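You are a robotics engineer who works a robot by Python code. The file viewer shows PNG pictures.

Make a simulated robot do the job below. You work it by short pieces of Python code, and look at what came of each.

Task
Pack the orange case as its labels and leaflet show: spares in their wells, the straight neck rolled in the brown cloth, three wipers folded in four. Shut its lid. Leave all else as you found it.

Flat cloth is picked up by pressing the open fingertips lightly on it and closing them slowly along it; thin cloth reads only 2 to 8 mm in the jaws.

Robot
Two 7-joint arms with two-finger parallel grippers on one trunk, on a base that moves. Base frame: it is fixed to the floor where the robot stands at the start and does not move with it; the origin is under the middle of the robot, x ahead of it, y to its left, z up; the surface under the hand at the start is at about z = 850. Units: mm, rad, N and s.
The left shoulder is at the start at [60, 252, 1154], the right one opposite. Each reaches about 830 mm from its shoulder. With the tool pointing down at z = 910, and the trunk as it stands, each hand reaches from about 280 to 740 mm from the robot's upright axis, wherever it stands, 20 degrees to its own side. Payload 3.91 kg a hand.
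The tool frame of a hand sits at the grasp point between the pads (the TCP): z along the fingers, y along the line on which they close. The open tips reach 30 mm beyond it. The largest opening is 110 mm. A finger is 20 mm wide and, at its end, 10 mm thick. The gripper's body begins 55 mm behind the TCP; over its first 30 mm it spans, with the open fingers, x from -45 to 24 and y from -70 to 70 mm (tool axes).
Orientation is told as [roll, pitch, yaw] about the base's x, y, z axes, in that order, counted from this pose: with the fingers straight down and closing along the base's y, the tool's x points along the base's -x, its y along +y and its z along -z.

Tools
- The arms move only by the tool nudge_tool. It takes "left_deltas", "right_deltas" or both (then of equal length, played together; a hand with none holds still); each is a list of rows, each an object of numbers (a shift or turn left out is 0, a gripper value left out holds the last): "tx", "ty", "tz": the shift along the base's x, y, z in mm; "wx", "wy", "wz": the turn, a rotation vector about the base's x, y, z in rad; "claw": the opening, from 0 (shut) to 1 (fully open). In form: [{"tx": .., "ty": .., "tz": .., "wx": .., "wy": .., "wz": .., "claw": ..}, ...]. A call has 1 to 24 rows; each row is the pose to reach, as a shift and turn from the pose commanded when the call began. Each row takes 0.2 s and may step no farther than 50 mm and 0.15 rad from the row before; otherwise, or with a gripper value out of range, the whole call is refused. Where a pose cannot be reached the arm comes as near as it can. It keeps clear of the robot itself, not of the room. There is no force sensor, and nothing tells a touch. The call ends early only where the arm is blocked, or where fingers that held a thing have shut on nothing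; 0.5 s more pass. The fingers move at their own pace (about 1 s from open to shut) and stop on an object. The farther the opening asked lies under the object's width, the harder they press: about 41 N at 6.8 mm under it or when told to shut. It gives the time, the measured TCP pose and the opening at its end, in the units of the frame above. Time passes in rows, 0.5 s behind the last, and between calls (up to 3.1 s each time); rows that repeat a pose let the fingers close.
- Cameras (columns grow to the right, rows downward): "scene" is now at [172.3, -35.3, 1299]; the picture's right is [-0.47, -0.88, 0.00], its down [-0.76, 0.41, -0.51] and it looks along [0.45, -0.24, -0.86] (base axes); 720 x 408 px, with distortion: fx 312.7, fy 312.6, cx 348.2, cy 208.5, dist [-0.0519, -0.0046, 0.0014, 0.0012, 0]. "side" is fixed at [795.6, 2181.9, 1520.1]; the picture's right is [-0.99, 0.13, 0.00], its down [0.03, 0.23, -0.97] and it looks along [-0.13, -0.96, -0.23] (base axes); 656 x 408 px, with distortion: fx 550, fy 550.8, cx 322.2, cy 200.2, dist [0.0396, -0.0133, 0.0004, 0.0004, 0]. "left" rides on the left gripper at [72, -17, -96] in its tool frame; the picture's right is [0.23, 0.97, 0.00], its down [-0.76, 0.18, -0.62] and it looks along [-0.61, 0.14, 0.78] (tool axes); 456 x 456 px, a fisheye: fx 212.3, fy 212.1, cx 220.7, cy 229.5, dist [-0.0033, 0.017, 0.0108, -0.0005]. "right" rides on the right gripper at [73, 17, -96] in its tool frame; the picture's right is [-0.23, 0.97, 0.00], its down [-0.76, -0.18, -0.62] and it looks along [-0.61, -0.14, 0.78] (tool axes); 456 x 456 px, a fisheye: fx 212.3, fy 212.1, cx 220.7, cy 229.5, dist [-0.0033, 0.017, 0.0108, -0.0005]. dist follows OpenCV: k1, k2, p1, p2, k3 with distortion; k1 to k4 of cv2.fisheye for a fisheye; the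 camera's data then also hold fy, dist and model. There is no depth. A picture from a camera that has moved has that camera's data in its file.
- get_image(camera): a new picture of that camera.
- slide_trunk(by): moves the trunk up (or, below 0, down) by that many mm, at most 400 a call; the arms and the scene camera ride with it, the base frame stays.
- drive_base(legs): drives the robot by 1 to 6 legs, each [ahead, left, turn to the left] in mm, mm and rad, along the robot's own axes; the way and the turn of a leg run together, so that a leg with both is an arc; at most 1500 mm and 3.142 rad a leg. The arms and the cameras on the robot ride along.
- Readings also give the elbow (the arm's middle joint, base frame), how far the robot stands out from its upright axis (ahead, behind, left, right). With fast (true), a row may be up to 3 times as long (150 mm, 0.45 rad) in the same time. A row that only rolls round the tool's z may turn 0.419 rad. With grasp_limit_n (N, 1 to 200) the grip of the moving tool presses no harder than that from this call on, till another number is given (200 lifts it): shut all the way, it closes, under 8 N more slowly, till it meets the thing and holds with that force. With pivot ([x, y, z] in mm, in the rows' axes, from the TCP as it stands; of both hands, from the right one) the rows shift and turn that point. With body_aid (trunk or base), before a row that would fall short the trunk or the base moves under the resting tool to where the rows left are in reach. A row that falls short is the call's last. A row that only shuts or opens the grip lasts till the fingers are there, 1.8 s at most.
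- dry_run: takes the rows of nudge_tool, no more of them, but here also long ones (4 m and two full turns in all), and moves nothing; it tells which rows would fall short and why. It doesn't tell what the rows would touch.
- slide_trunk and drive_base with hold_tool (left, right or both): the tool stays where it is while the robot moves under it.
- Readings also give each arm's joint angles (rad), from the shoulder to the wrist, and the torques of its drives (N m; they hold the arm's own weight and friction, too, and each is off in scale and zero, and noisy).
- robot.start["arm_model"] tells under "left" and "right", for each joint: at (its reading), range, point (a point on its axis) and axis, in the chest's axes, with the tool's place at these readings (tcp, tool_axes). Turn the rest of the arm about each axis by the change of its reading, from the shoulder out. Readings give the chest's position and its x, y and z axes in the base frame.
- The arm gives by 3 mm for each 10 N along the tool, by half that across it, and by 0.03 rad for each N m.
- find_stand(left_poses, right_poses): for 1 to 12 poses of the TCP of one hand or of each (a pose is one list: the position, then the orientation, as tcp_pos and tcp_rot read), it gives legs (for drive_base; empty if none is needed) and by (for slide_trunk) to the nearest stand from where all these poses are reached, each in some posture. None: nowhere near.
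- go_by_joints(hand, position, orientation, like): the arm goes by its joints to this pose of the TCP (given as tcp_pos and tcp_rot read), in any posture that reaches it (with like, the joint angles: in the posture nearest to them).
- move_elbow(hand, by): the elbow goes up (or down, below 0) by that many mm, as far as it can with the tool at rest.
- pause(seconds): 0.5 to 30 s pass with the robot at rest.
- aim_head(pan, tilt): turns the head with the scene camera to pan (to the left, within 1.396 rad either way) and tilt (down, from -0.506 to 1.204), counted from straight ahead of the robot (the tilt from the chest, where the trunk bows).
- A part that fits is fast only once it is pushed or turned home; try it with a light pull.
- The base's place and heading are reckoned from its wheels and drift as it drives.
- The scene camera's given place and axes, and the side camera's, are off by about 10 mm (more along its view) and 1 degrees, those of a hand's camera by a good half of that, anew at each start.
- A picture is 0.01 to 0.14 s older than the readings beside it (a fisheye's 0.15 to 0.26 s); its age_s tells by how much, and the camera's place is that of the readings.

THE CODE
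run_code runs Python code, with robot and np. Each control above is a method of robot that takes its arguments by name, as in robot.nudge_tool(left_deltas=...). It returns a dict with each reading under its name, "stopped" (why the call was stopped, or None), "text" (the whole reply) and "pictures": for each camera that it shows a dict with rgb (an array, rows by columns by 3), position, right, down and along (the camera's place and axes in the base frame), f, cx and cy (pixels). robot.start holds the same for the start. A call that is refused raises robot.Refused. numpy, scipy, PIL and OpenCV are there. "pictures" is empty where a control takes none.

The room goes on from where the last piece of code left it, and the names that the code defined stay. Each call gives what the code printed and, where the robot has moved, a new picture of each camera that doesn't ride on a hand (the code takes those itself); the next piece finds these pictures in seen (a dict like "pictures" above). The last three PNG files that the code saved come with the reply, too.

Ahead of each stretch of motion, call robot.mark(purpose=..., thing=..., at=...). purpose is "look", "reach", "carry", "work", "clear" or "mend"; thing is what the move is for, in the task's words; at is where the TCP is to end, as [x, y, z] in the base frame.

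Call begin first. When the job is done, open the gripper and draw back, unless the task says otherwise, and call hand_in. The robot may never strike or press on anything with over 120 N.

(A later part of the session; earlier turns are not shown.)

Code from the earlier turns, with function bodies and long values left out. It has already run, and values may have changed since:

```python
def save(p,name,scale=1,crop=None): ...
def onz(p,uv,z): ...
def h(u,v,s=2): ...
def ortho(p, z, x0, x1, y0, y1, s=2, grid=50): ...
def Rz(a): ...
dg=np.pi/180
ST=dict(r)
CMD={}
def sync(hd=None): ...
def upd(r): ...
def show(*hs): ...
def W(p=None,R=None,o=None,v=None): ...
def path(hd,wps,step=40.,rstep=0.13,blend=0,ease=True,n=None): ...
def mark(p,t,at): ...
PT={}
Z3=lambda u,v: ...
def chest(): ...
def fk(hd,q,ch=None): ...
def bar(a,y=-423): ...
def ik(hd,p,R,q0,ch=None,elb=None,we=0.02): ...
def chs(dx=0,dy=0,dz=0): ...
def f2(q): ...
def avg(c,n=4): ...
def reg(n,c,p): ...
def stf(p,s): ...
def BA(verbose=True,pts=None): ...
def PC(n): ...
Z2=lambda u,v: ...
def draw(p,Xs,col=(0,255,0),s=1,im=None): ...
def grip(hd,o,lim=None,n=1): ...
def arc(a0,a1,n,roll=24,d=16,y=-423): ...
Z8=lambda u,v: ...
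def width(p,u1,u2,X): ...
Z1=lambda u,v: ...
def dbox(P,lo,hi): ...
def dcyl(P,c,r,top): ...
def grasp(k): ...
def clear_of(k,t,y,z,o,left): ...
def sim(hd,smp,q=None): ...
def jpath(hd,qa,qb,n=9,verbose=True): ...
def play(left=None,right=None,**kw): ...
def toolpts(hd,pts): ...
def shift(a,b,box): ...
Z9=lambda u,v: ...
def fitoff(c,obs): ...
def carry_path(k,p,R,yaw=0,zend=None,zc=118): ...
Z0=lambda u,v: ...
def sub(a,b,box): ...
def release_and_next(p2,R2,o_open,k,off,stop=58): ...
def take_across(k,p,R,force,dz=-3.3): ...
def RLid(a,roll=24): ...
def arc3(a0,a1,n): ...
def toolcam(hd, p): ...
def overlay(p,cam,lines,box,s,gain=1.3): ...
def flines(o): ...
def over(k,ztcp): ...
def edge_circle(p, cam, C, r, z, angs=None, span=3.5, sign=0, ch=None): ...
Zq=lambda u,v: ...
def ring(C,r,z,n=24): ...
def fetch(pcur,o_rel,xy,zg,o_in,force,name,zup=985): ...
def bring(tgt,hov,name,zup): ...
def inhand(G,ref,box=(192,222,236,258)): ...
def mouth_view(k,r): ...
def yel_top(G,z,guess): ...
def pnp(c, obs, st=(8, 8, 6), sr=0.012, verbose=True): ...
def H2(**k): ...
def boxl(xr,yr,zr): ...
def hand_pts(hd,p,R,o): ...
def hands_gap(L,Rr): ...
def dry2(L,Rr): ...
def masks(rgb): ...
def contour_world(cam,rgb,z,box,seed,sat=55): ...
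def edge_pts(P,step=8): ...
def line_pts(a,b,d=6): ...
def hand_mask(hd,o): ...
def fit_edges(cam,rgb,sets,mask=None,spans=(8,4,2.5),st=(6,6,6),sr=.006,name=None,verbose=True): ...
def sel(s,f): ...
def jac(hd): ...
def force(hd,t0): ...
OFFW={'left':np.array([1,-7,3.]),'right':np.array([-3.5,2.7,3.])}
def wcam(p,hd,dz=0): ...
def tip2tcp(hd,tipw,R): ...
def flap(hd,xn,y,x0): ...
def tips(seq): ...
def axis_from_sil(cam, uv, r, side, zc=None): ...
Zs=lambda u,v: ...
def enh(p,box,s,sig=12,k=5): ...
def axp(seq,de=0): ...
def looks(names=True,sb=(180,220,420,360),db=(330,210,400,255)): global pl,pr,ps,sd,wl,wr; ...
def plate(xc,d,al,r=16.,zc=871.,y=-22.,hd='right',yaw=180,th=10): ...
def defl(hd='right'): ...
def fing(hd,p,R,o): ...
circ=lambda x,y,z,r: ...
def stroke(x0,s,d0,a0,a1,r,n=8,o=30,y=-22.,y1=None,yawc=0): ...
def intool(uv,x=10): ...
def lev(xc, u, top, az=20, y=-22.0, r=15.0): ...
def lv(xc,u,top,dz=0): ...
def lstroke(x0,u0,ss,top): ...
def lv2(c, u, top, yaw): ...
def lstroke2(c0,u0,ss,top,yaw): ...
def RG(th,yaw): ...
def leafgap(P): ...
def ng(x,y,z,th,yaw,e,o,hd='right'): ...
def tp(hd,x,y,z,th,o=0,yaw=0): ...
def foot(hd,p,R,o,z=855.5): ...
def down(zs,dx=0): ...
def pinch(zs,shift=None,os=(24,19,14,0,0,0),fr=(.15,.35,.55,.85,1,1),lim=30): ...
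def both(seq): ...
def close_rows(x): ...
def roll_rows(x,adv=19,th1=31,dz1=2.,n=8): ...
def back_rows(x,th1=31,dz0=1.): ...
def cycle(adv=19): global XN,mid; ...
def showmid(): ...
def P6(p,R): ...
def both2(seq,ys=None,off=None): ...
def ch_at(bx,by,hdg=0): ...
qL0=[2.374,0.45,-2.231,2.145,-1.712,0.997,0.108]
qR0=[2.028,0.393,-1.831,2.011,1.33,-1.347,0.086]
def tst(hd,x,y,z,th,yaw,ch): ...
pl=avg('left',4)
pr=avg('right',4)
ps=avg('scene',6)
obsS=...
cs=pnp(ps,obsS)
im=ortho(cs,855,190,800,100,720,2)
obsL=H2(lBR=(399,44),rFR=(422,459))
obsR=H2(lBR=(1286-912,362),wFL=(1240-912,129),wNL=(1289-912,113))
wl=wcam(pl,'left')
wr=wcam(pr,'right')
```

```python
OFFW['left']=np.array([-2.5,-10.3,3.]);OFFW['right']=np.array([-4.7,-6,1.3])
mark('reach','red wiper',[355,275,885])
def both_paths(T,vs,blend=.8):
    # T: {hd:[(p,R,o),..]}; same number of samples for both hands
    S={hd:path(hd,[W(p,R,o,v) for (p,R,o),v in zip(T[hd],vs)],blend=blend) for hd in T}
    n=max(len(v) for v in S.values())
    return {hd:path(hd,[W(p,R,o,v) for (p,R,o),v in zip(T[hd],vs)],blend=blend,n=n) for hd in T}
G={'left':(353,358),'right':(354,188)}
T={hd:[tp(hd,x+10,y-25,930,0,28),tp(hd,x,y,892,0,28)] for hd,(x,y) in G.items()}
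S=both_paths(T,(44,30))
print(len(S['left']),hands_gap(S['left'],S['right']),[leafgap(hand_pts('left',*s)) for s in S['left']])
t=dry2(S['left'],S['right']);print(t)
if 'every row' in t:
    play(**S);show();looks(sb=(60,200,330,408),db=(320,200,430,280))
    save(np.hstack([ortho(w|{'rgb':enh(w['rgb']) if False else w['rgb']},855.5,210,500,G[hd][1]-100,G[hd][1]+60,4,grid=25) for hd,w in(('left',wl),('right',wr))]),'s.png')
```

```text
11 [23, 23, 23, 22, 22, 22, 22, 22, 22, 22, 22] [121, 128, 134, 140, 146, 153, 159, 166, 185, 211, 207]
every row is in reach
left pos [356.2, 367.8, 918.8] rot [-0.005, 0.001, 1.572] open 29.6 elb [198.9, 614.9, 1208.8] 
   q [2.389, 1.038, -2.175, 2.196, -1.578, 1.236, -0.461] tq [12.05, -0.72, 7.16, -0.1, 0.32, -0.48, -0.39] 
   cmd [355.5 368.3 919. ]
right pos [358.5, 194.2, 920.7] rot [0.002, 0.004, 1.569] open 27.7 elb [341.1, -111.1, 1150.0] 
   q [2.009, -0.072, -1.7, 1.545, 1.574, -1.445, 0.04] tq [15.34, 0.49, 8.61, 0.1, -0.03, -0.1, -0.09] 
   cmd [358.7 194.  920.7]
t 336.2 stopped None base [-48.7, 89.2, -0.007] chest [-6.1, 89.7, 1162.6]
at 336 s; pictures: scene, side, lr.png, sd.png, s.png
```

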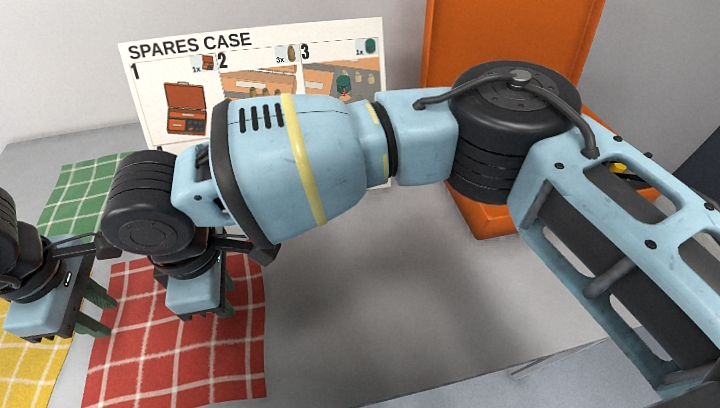

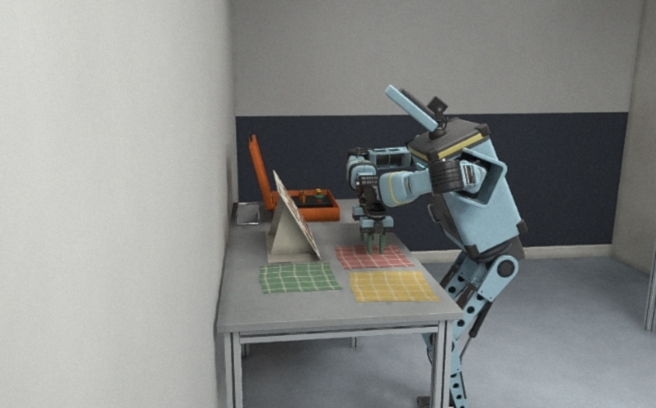

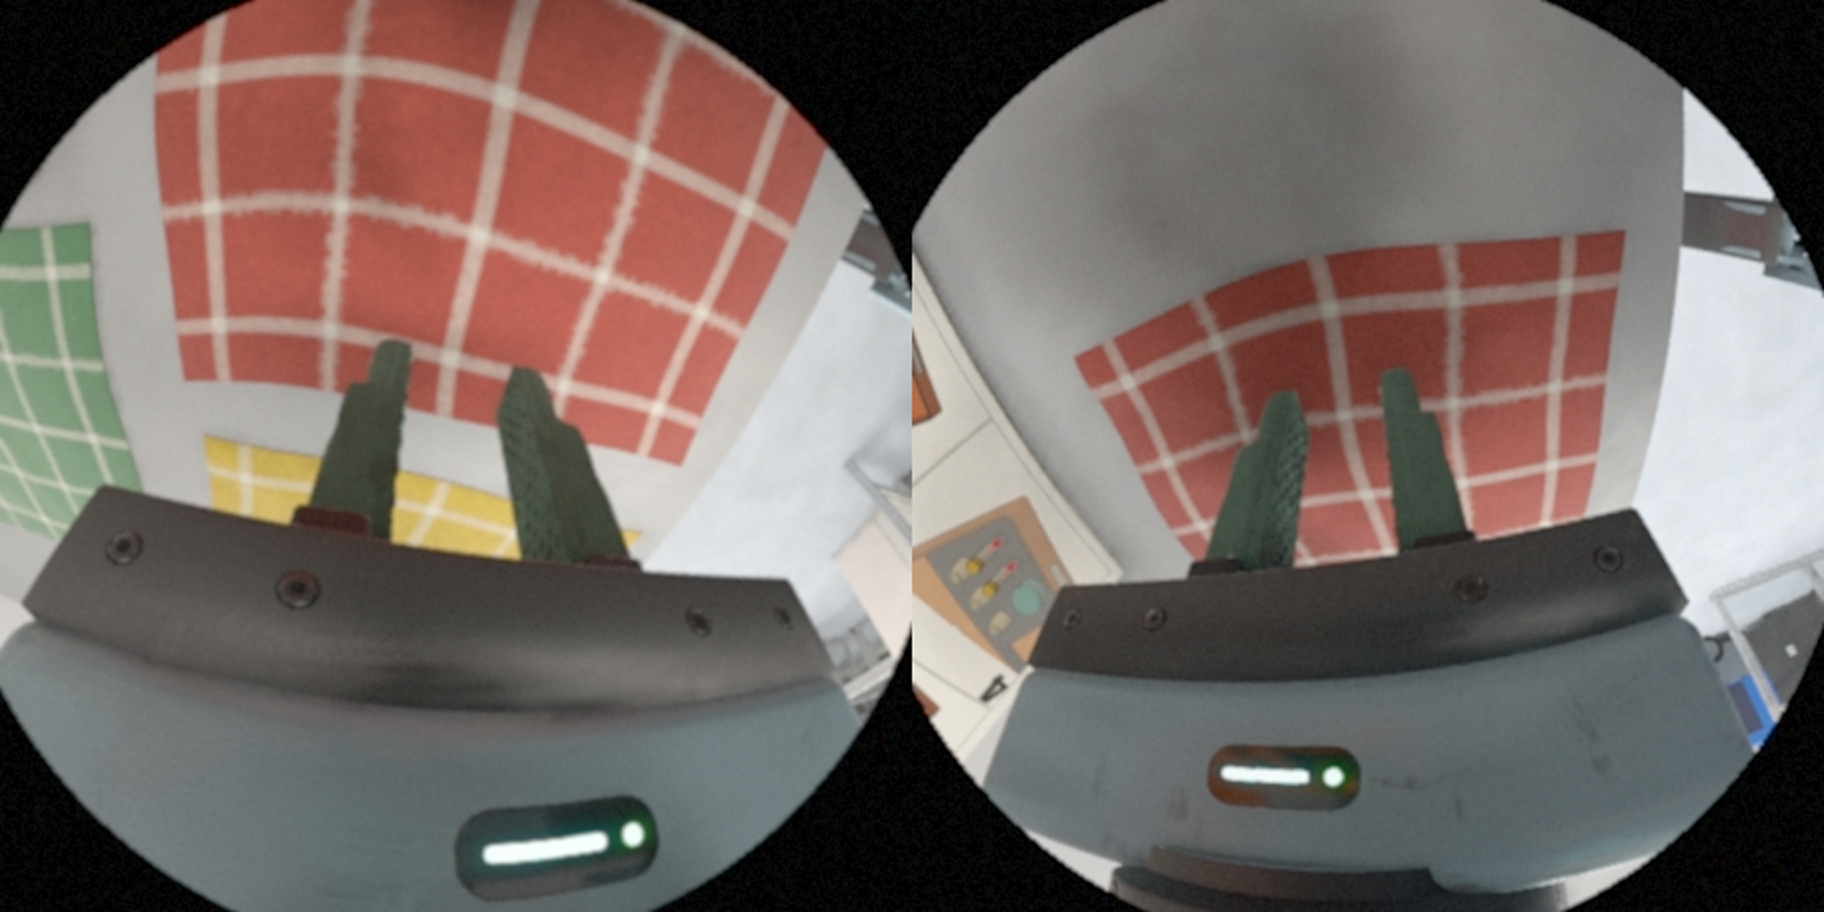

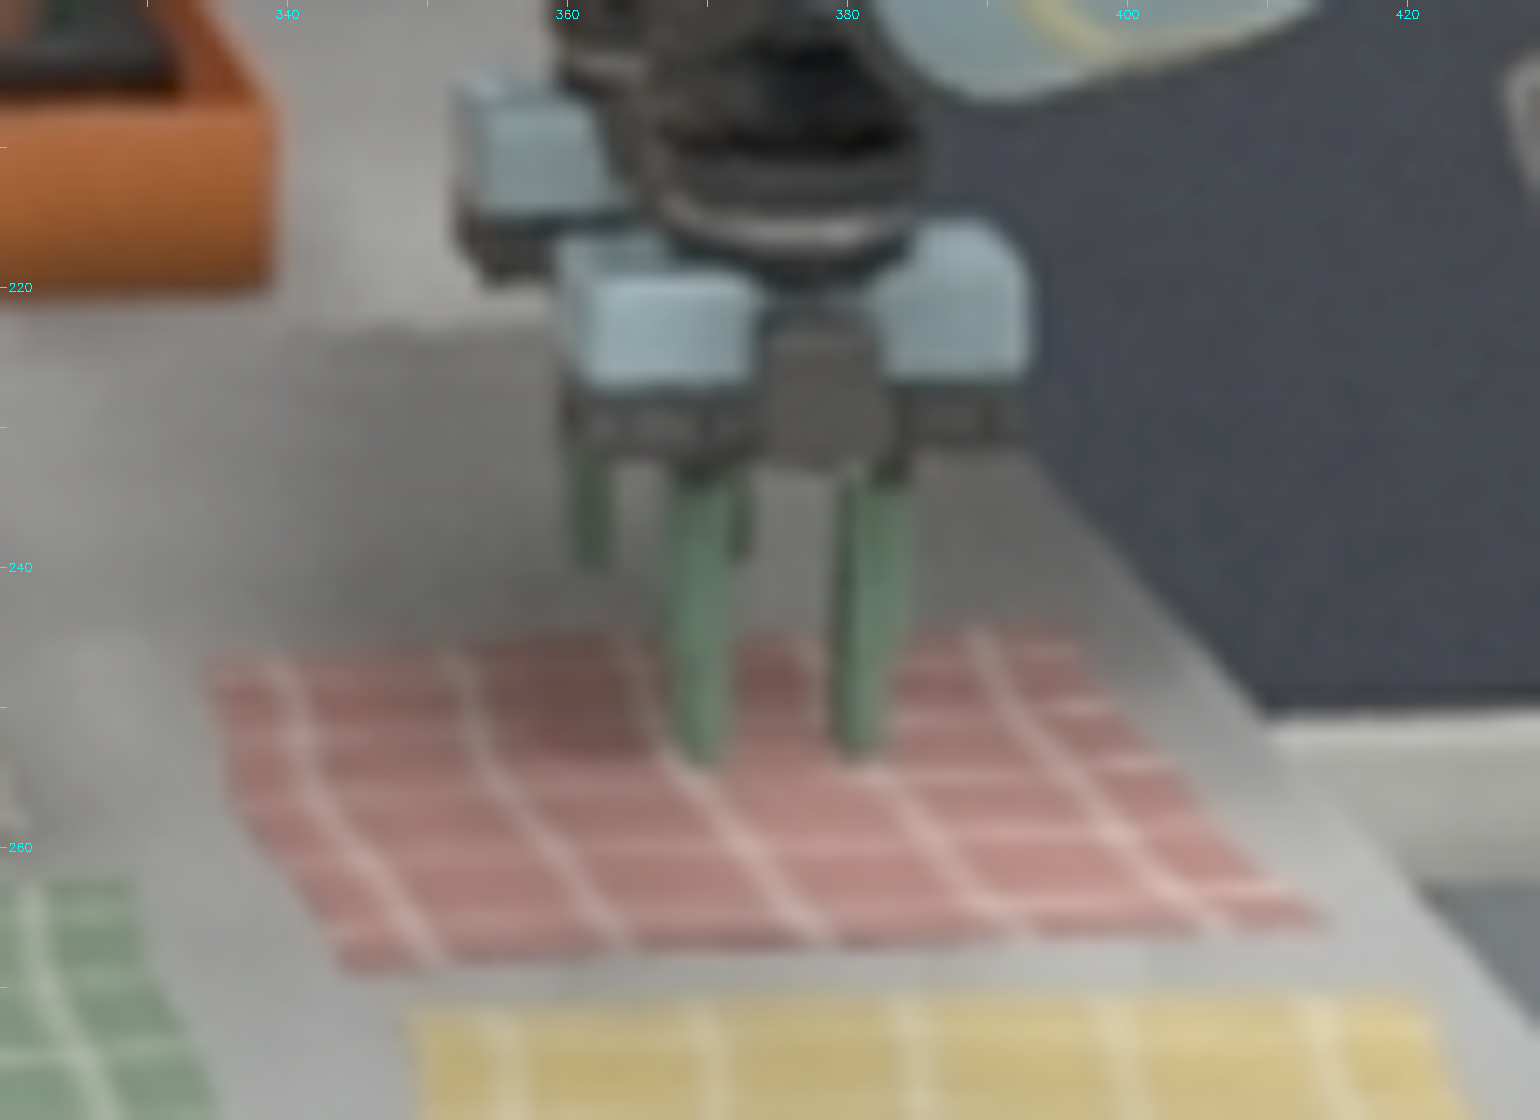

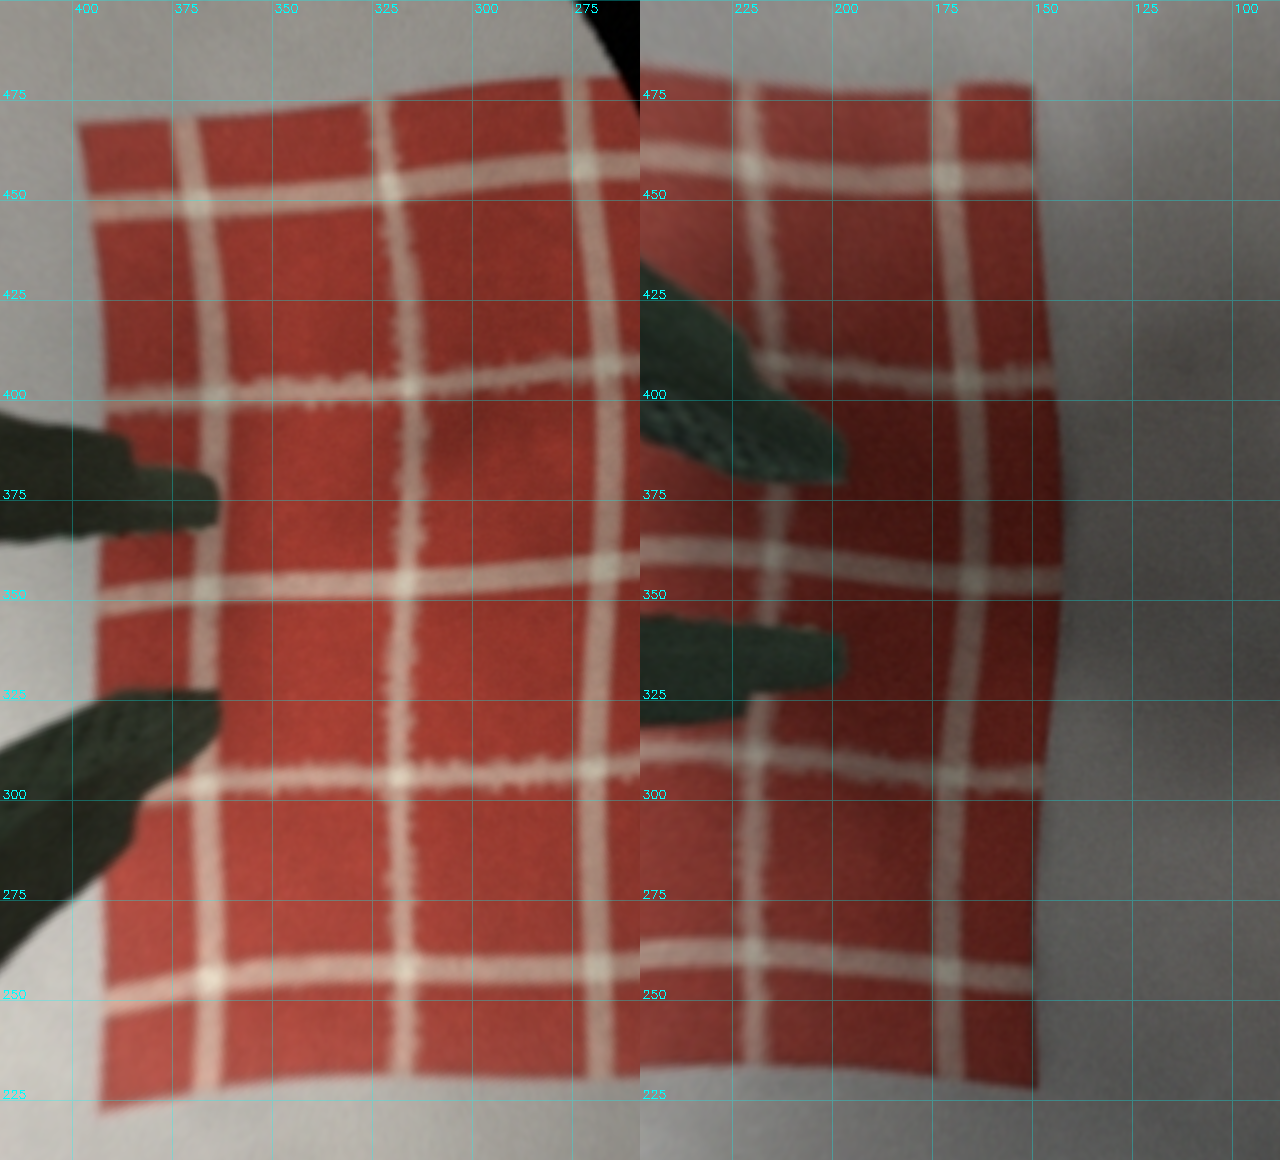

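```python
G={'left':(351.3,357.5),'right':(353.3,181)}
ZT={'left':880.2,'right':881.2}
def descend(G,ZT,o=28,yaw=0,hs=(22,9,3.5,1,0)):
    S={}
    for hd,(x,y) in G.items():
        p,R,_=tp(hd,x,y,855,0,o,yaw);p0=CMD[hd][0];S[hd]=[]
        for i,hh in enumerate(hs):
            f=min(1,(i+1)/2);q=p0+(p-p0)*f;q[2]=ZT[hd]+hh;S[hd].append((q,R,o))
    return S
play(**descend(G,ZT))
defl('left');defl('right');show();looks(sb=(60,200,330,408),db=(320,200,430,280))
```

```text
left defl [0.9, -1.1, 2.0] rot [0.0, -0.23, 0.07]
right defl [0.4, 0.2, 2.7] rot [-0.11, 0.0, -0.1]
left pos [354.7, 366.7, 882.2] rot [-0.004, 0.0, 1.572] open 26.5 elb [206.8, 613.0, 1185.8] 
   q [2.272, 1.03, -2.154, 2.178, -1.67, 1.199, -0.435] tq [10.95, 1.31, 5.43, 0.34, 0.34, -0.43, -0.41] 
   cmd [353.8 367.8 880.2]
right pos [358.4, 187.2, 883.9] rot [0.0, 0.002, 1.569] open 27.7 elb [341.1, -115.1, 1131.0] 
   q [1.965, -0.059, -1.758, 1.55, 1.529, -1.388, 0.042] tq [13.32, 0.05, 6.95, 0.31, 0.12, -0.14, -0.03] 
   cmd [358.  187.  881.2]
t 337.6 stopped None base [-48.7, 89.2, -0.007] chest [-6.0, 89.6, 1160.8]
at 338 s; pictures: scene, side, lr.png, s.png, sd.png
```

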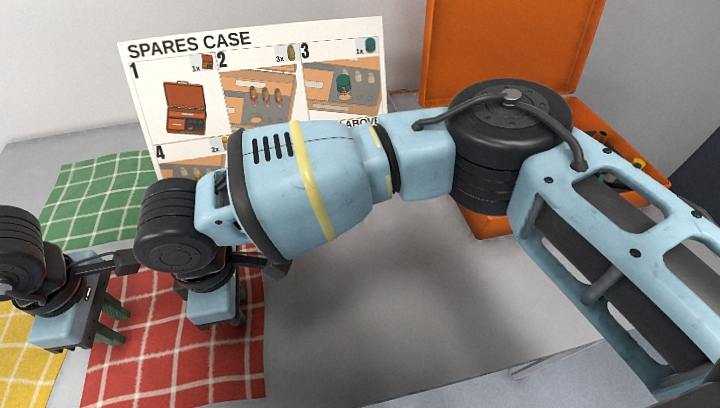

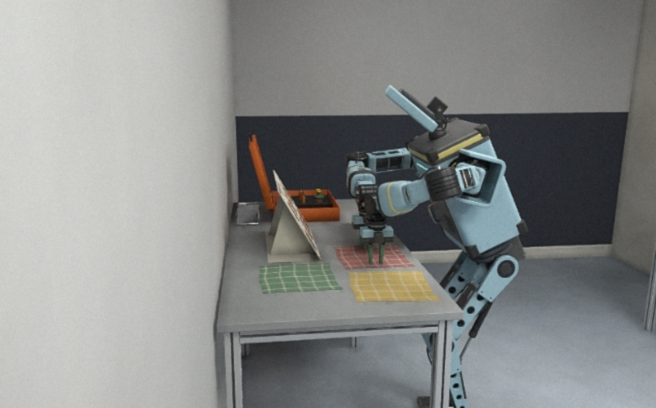

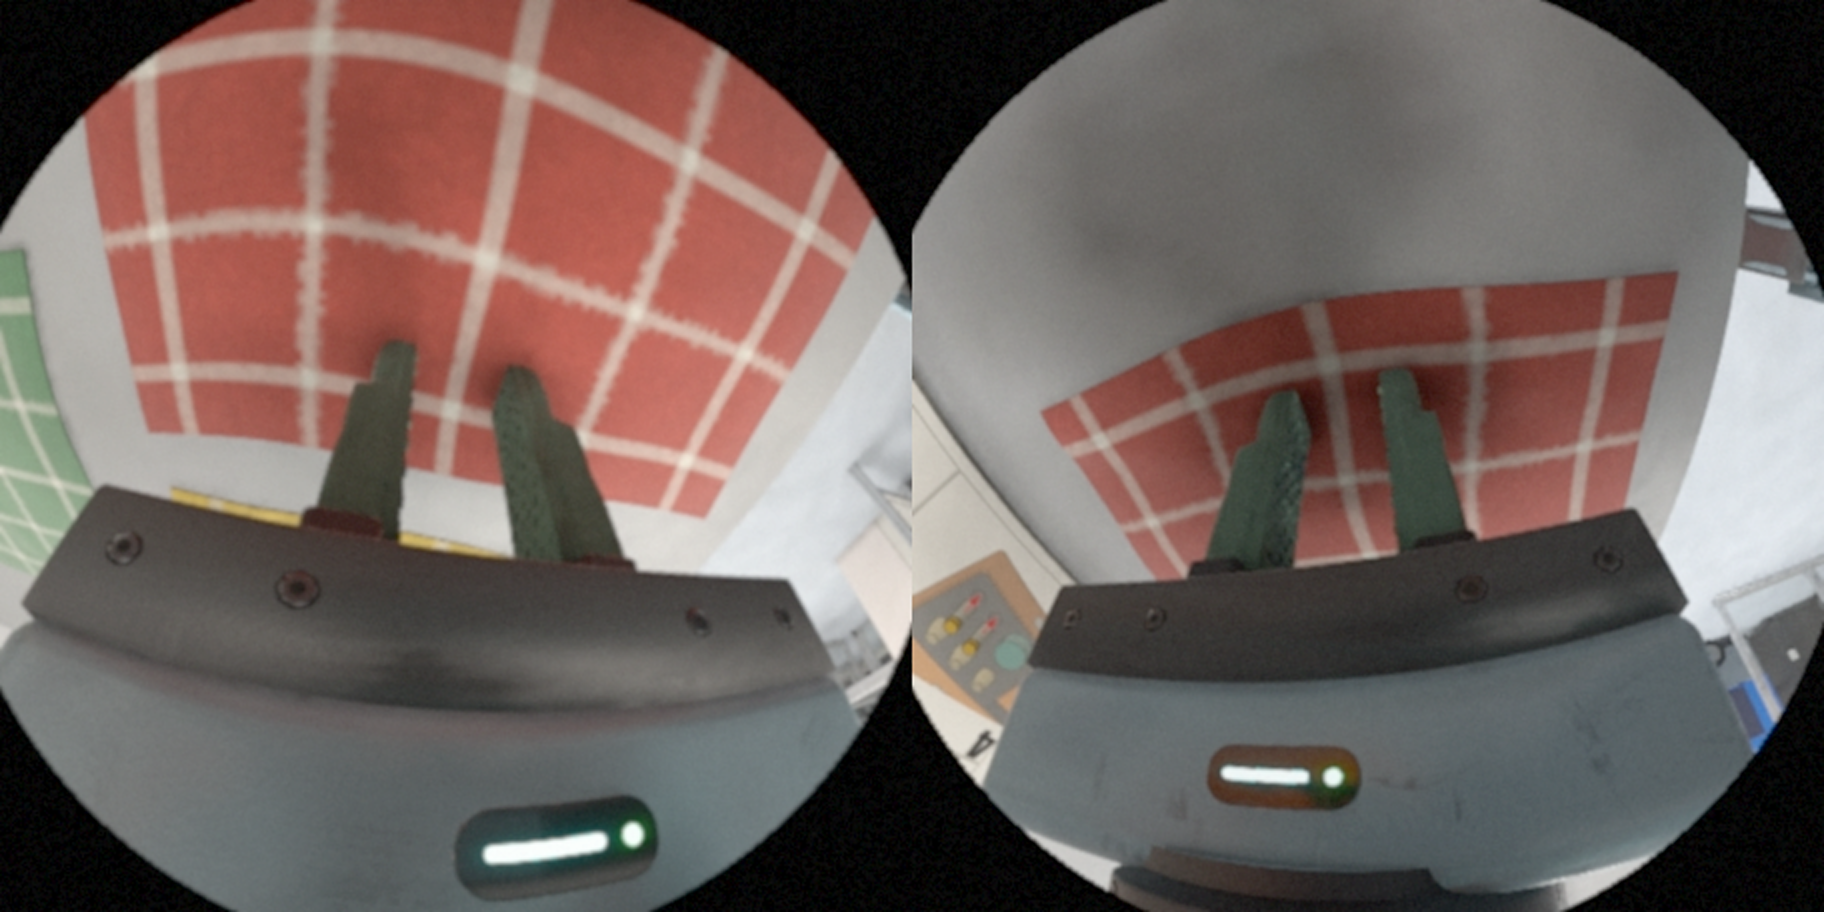

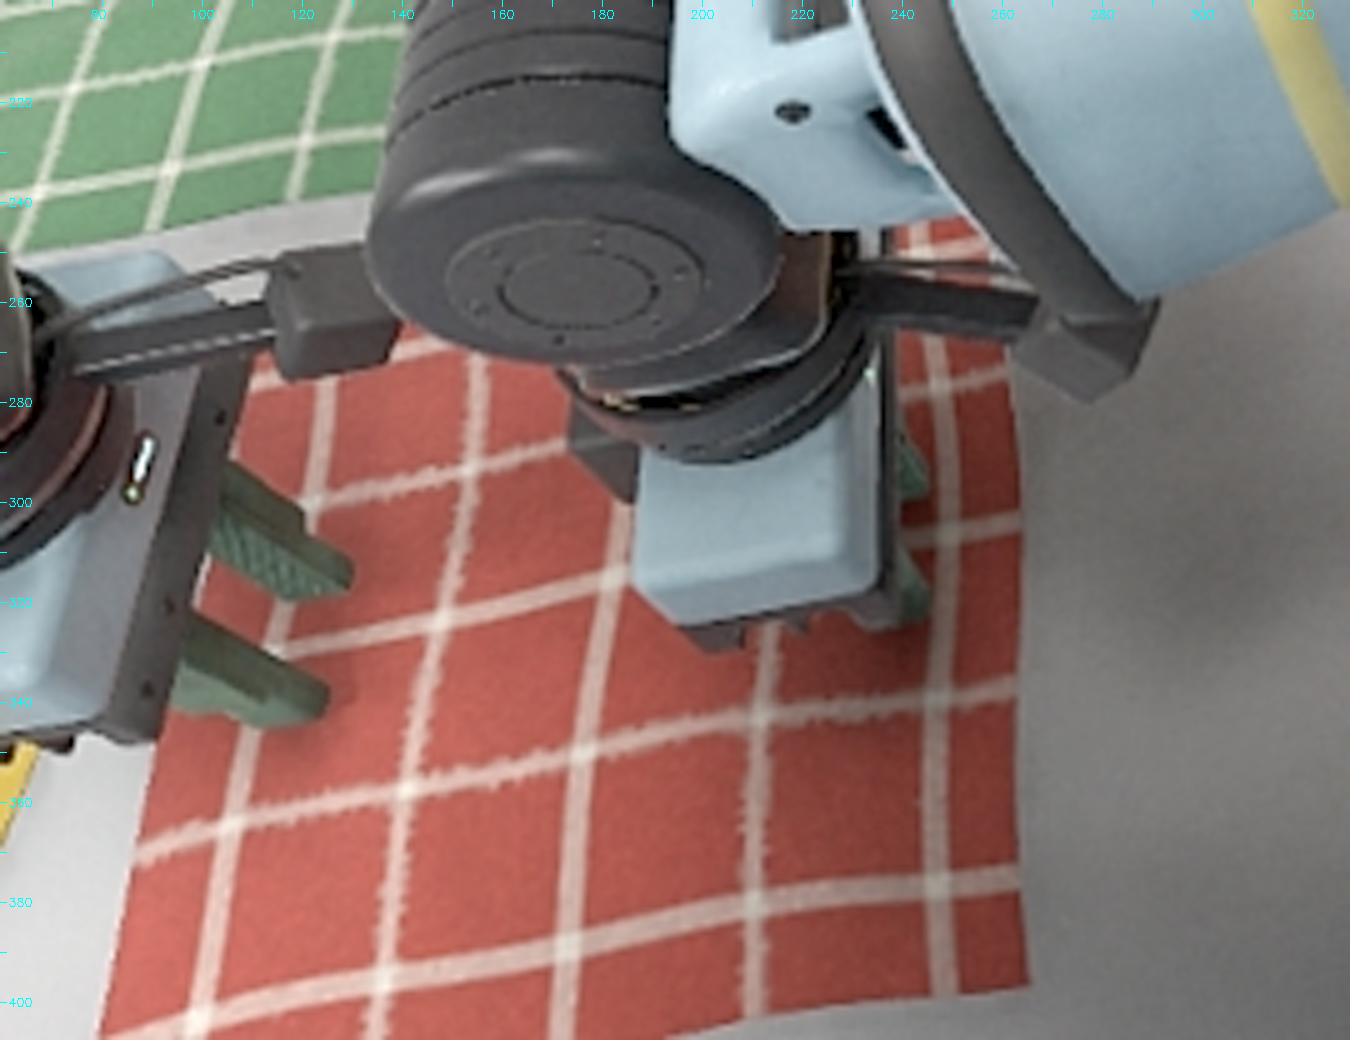

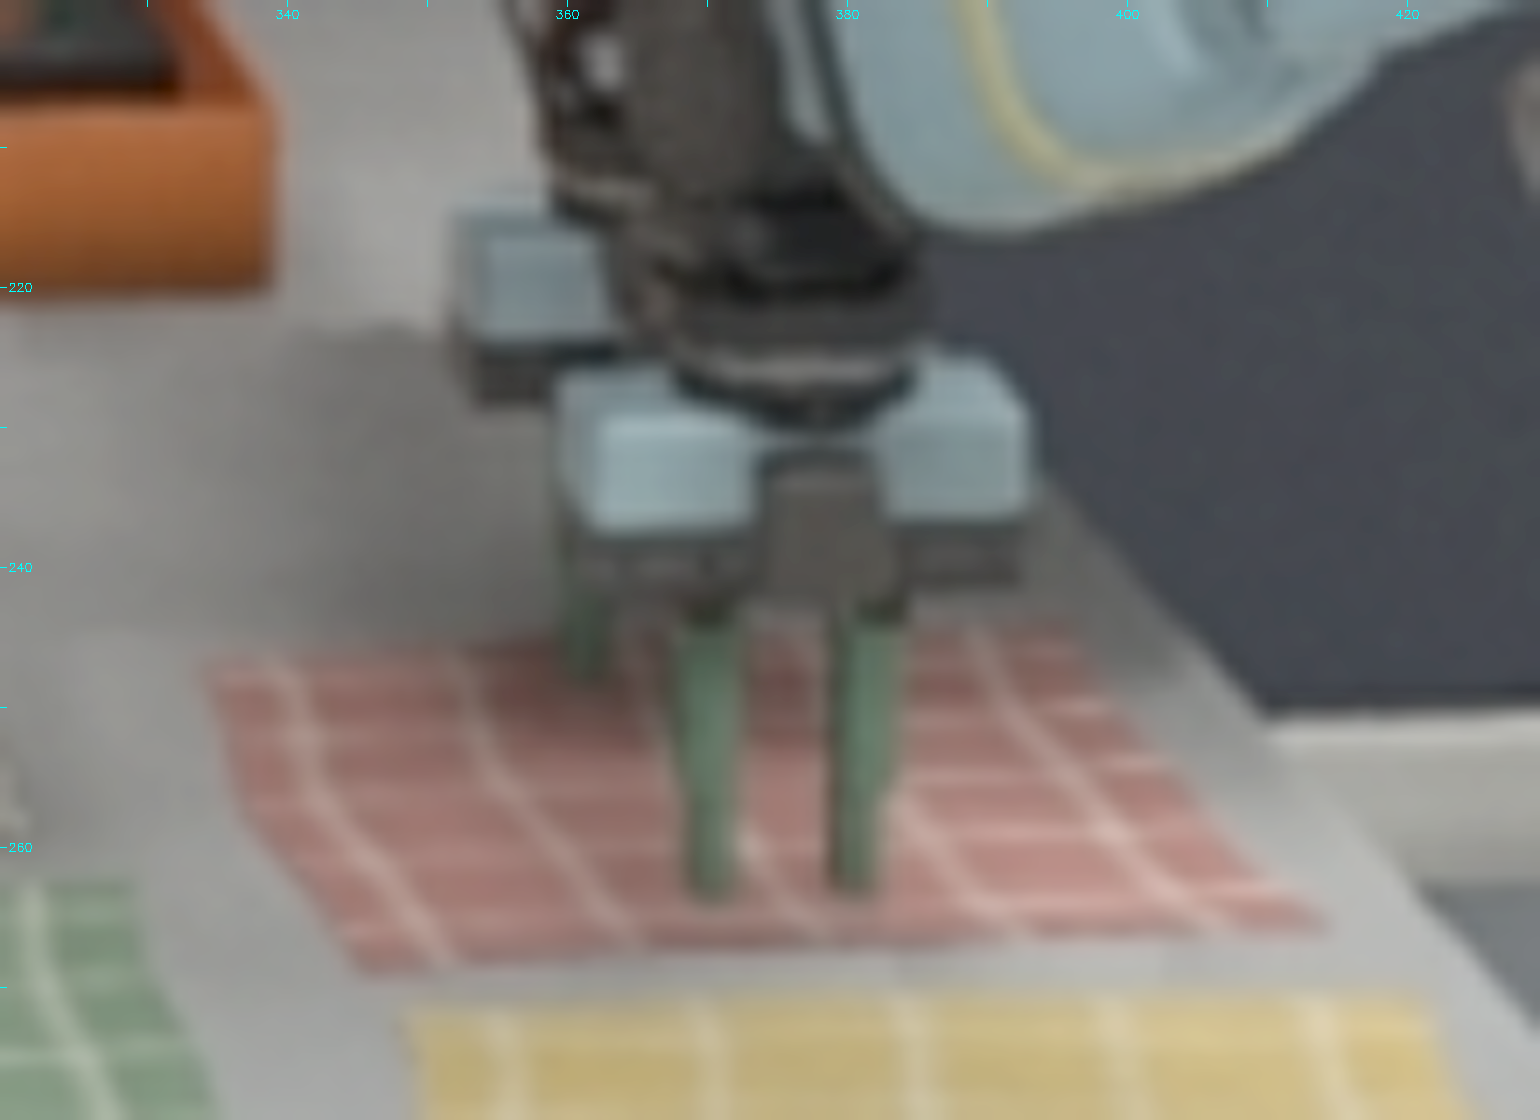

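```python
mark('work','red wiper',[355,275,882])
pinch({'left':879.8,'right':881.2},os=(22,18,14,0,0),fr=(.2,.4,.6,.85,1))
defl('left');defl('right');print(ST['left_opening'],ST['right_opening']);looks(sb=(60,200,330,408),db=(320,200,430,280))
save(np.hstack([ortho(w,855.5,210,500,G[hd][1]-100,G[hd][1]+60,4,grid=25) for hd,w in(('left',wl),('right',wr))]),'s.png')
```

```text
left defl [1.7, -1.6, 2.5] rot [0.0, 0.0, -0.22]
right defl [-0.2, 0.7, 2.9] rot [0.29, -0.29, 0.01]
2.0 2.0
at 340 s; pictures: scene, side, lr.png, sd.png, s.png
```

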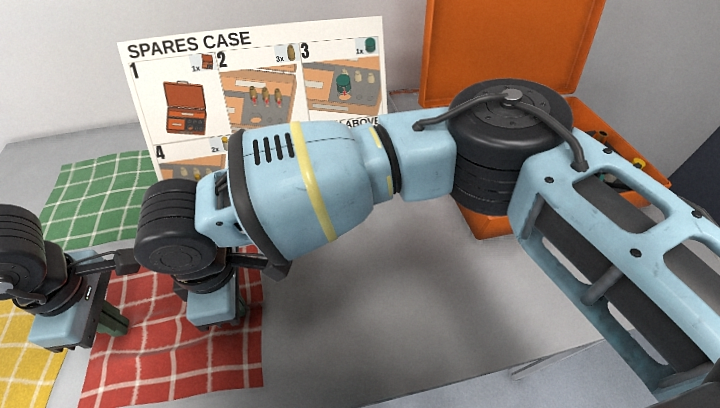

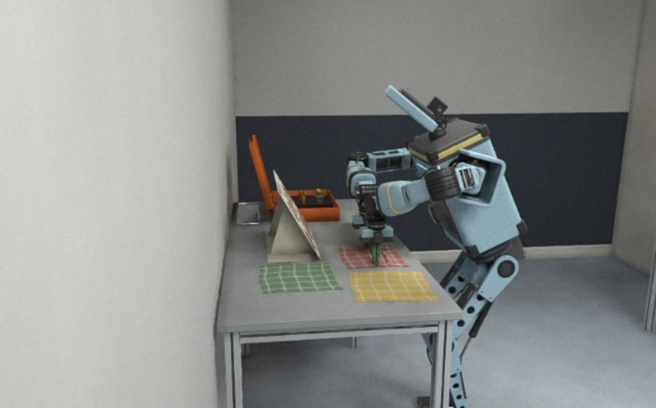

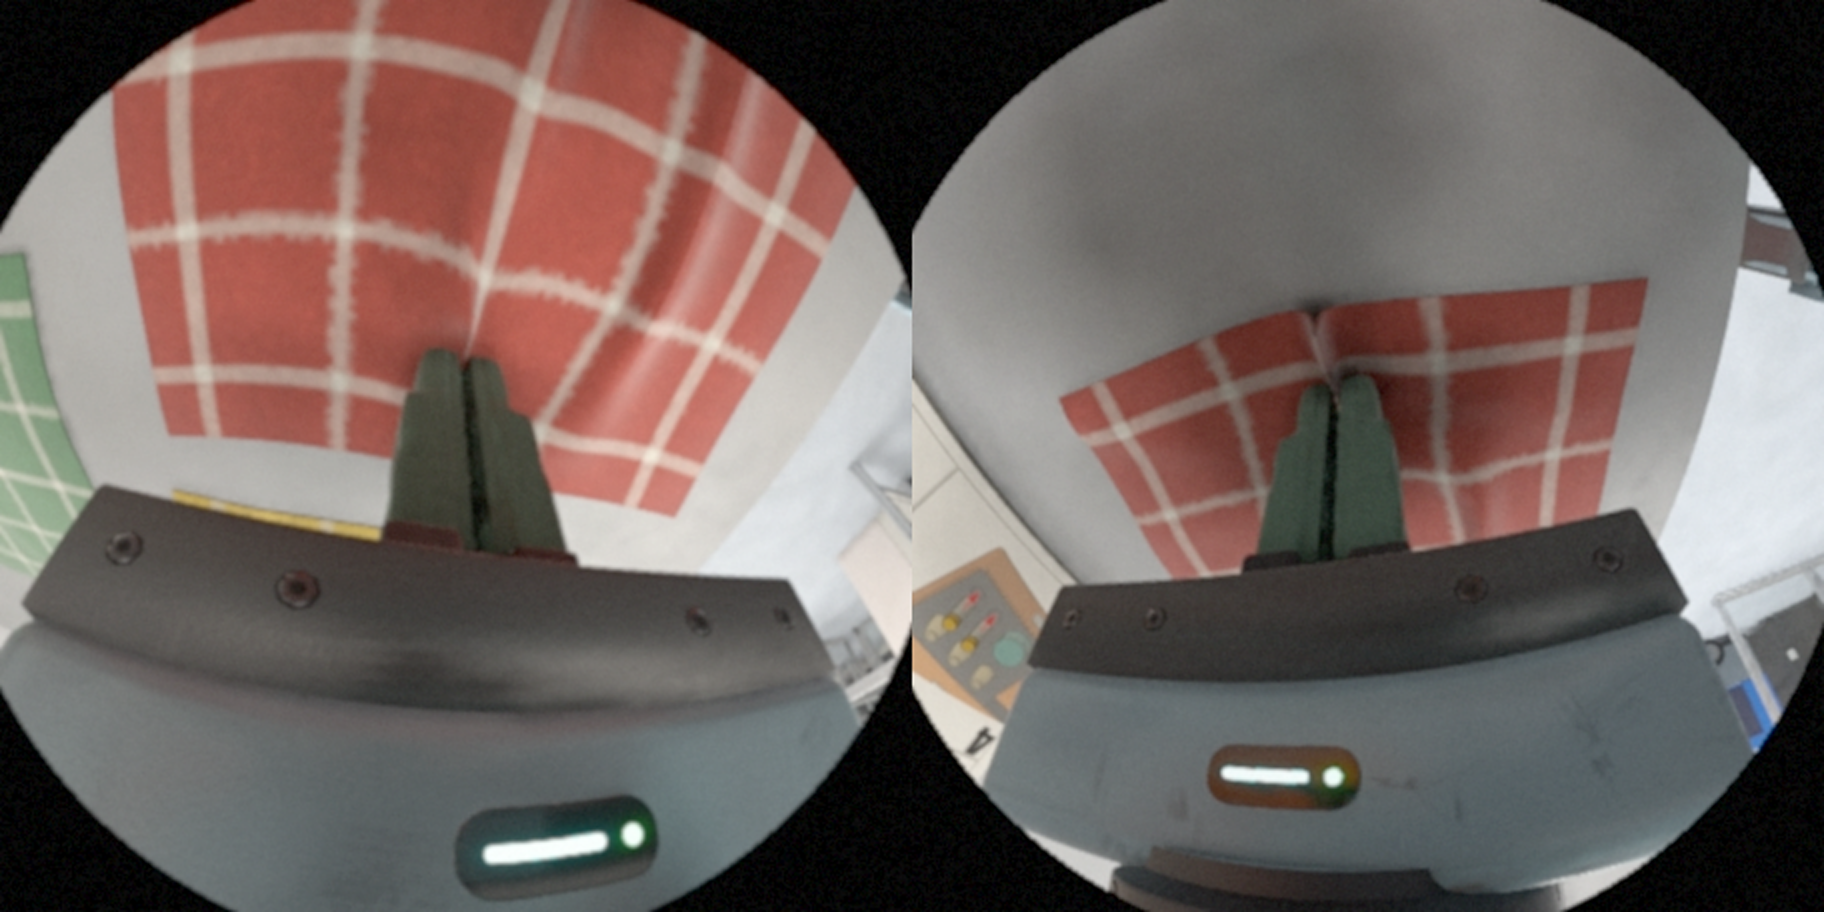

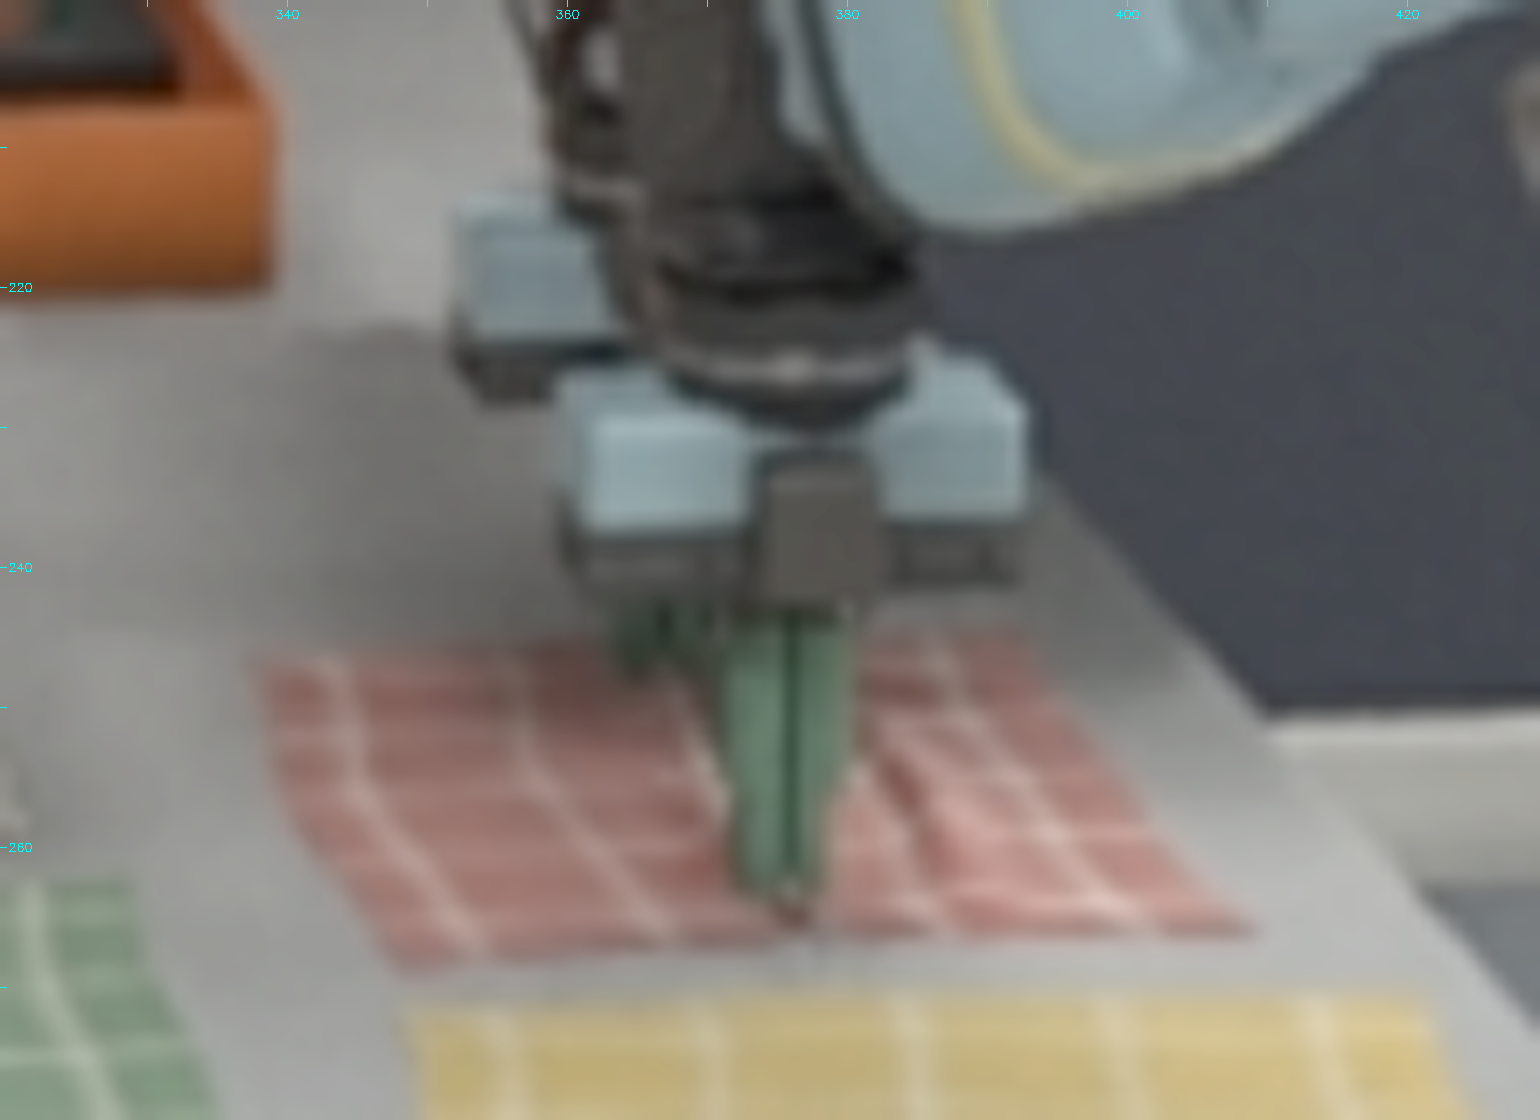

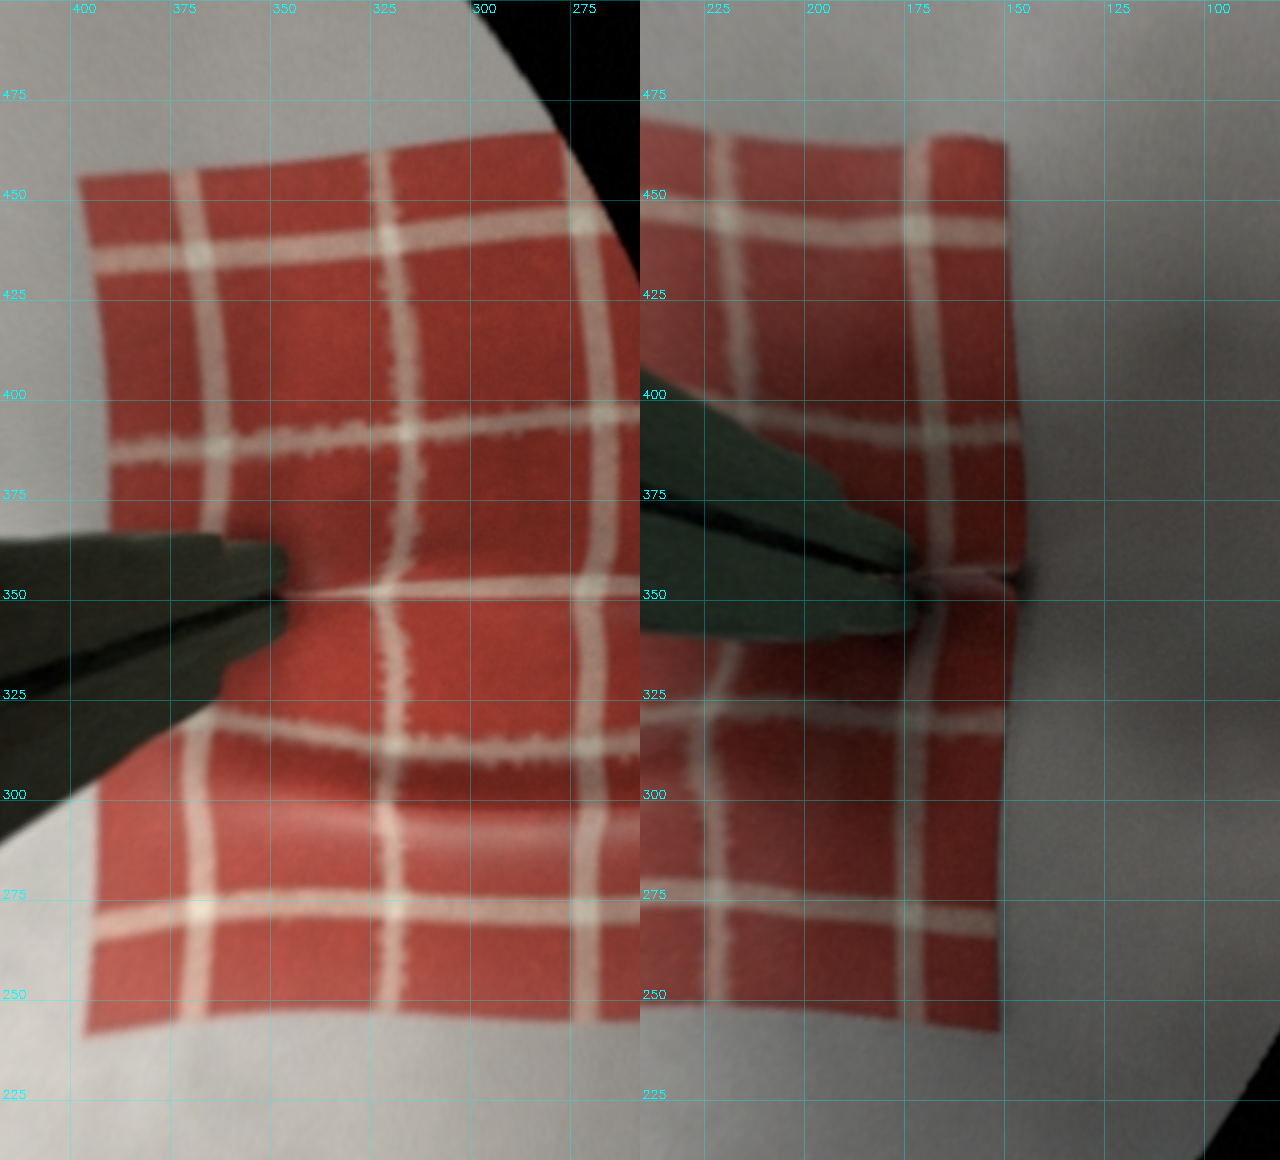

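```python
mark('work','red wiper',[300,60,1010])
def pair(xc,yc,z,th,o=0,half=None,yaw=0):
    half=HALF if half is None else half
    return {hd:tp(hd,xc+s*half*-np.sin(yaw*dg),yc+s*half*np.cos(yaw*dg),z,th,o,yaw) for hd,s in(('left',1),('right',-1))}
def pairs(seq,**k):
    L=[pair(*a,**k) for a in seq];return {hd:[l[hd] for l in L] for hd in('left','right')}
HALF=(G['left'][1]-G['right'][1])/2-.3;yc=(G['left'][1]+G['right'][1])/2
T=pairs([(352.3,yc,880,0),(352,yc-5,975,0),(325,yc-90,992,4),(300,60,985,10)])
S=both_paths(T,(12,24,32,32),blend=.9)
print(len(S['left']),hands_gap(S['left'],S['right']))
t=dry2(S['left'],S['right']);print(t)
if 'every row' in t:
    play(**S);show();looks(sb=(170,200,440,408),db=(330,170,430,260))
```

```text
14 [28, 27, 27, 27, 27, 27, 27, 26, 26, 26, 26, 27, 27, 27]
every row is in reach
left pos [308.8, 157.3, 1012.3] rot [0.173, 0.005, 1.567] open 2.0 elb [306.0, 457.1, 1268.0] 
   q [2.407, 0.445, -1.847, 2.073, -1.119, 1.323, -0.07] tq [13.44, 4.94, 6.75, -1.92, 0.3, -0.05, -0.48] 
   cmd [ 307.7  158.2 1011.5]
right pos [309.5, -22.3, 1013.3] rot [0.178, -0.002, 1.571] open 2.0 elb [299.0, -327.8, 1184.2] 
   q [2.108, 0.602, -1.527, 2.128, 1.871, -1.616, -0.038] tq [13.42, 0.48, 8.44, -0.85, 0.24, -0.44, -0.12] 
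   cmd [ 309.9  -22.  1013.2]
t 343.7 stopped None base [-48.7, 89.2, -0.007] chest [-5.7, 89.8, 1162.4]
at 345 s; pictures: scene, side, lr.png, s.png, sd.png
```

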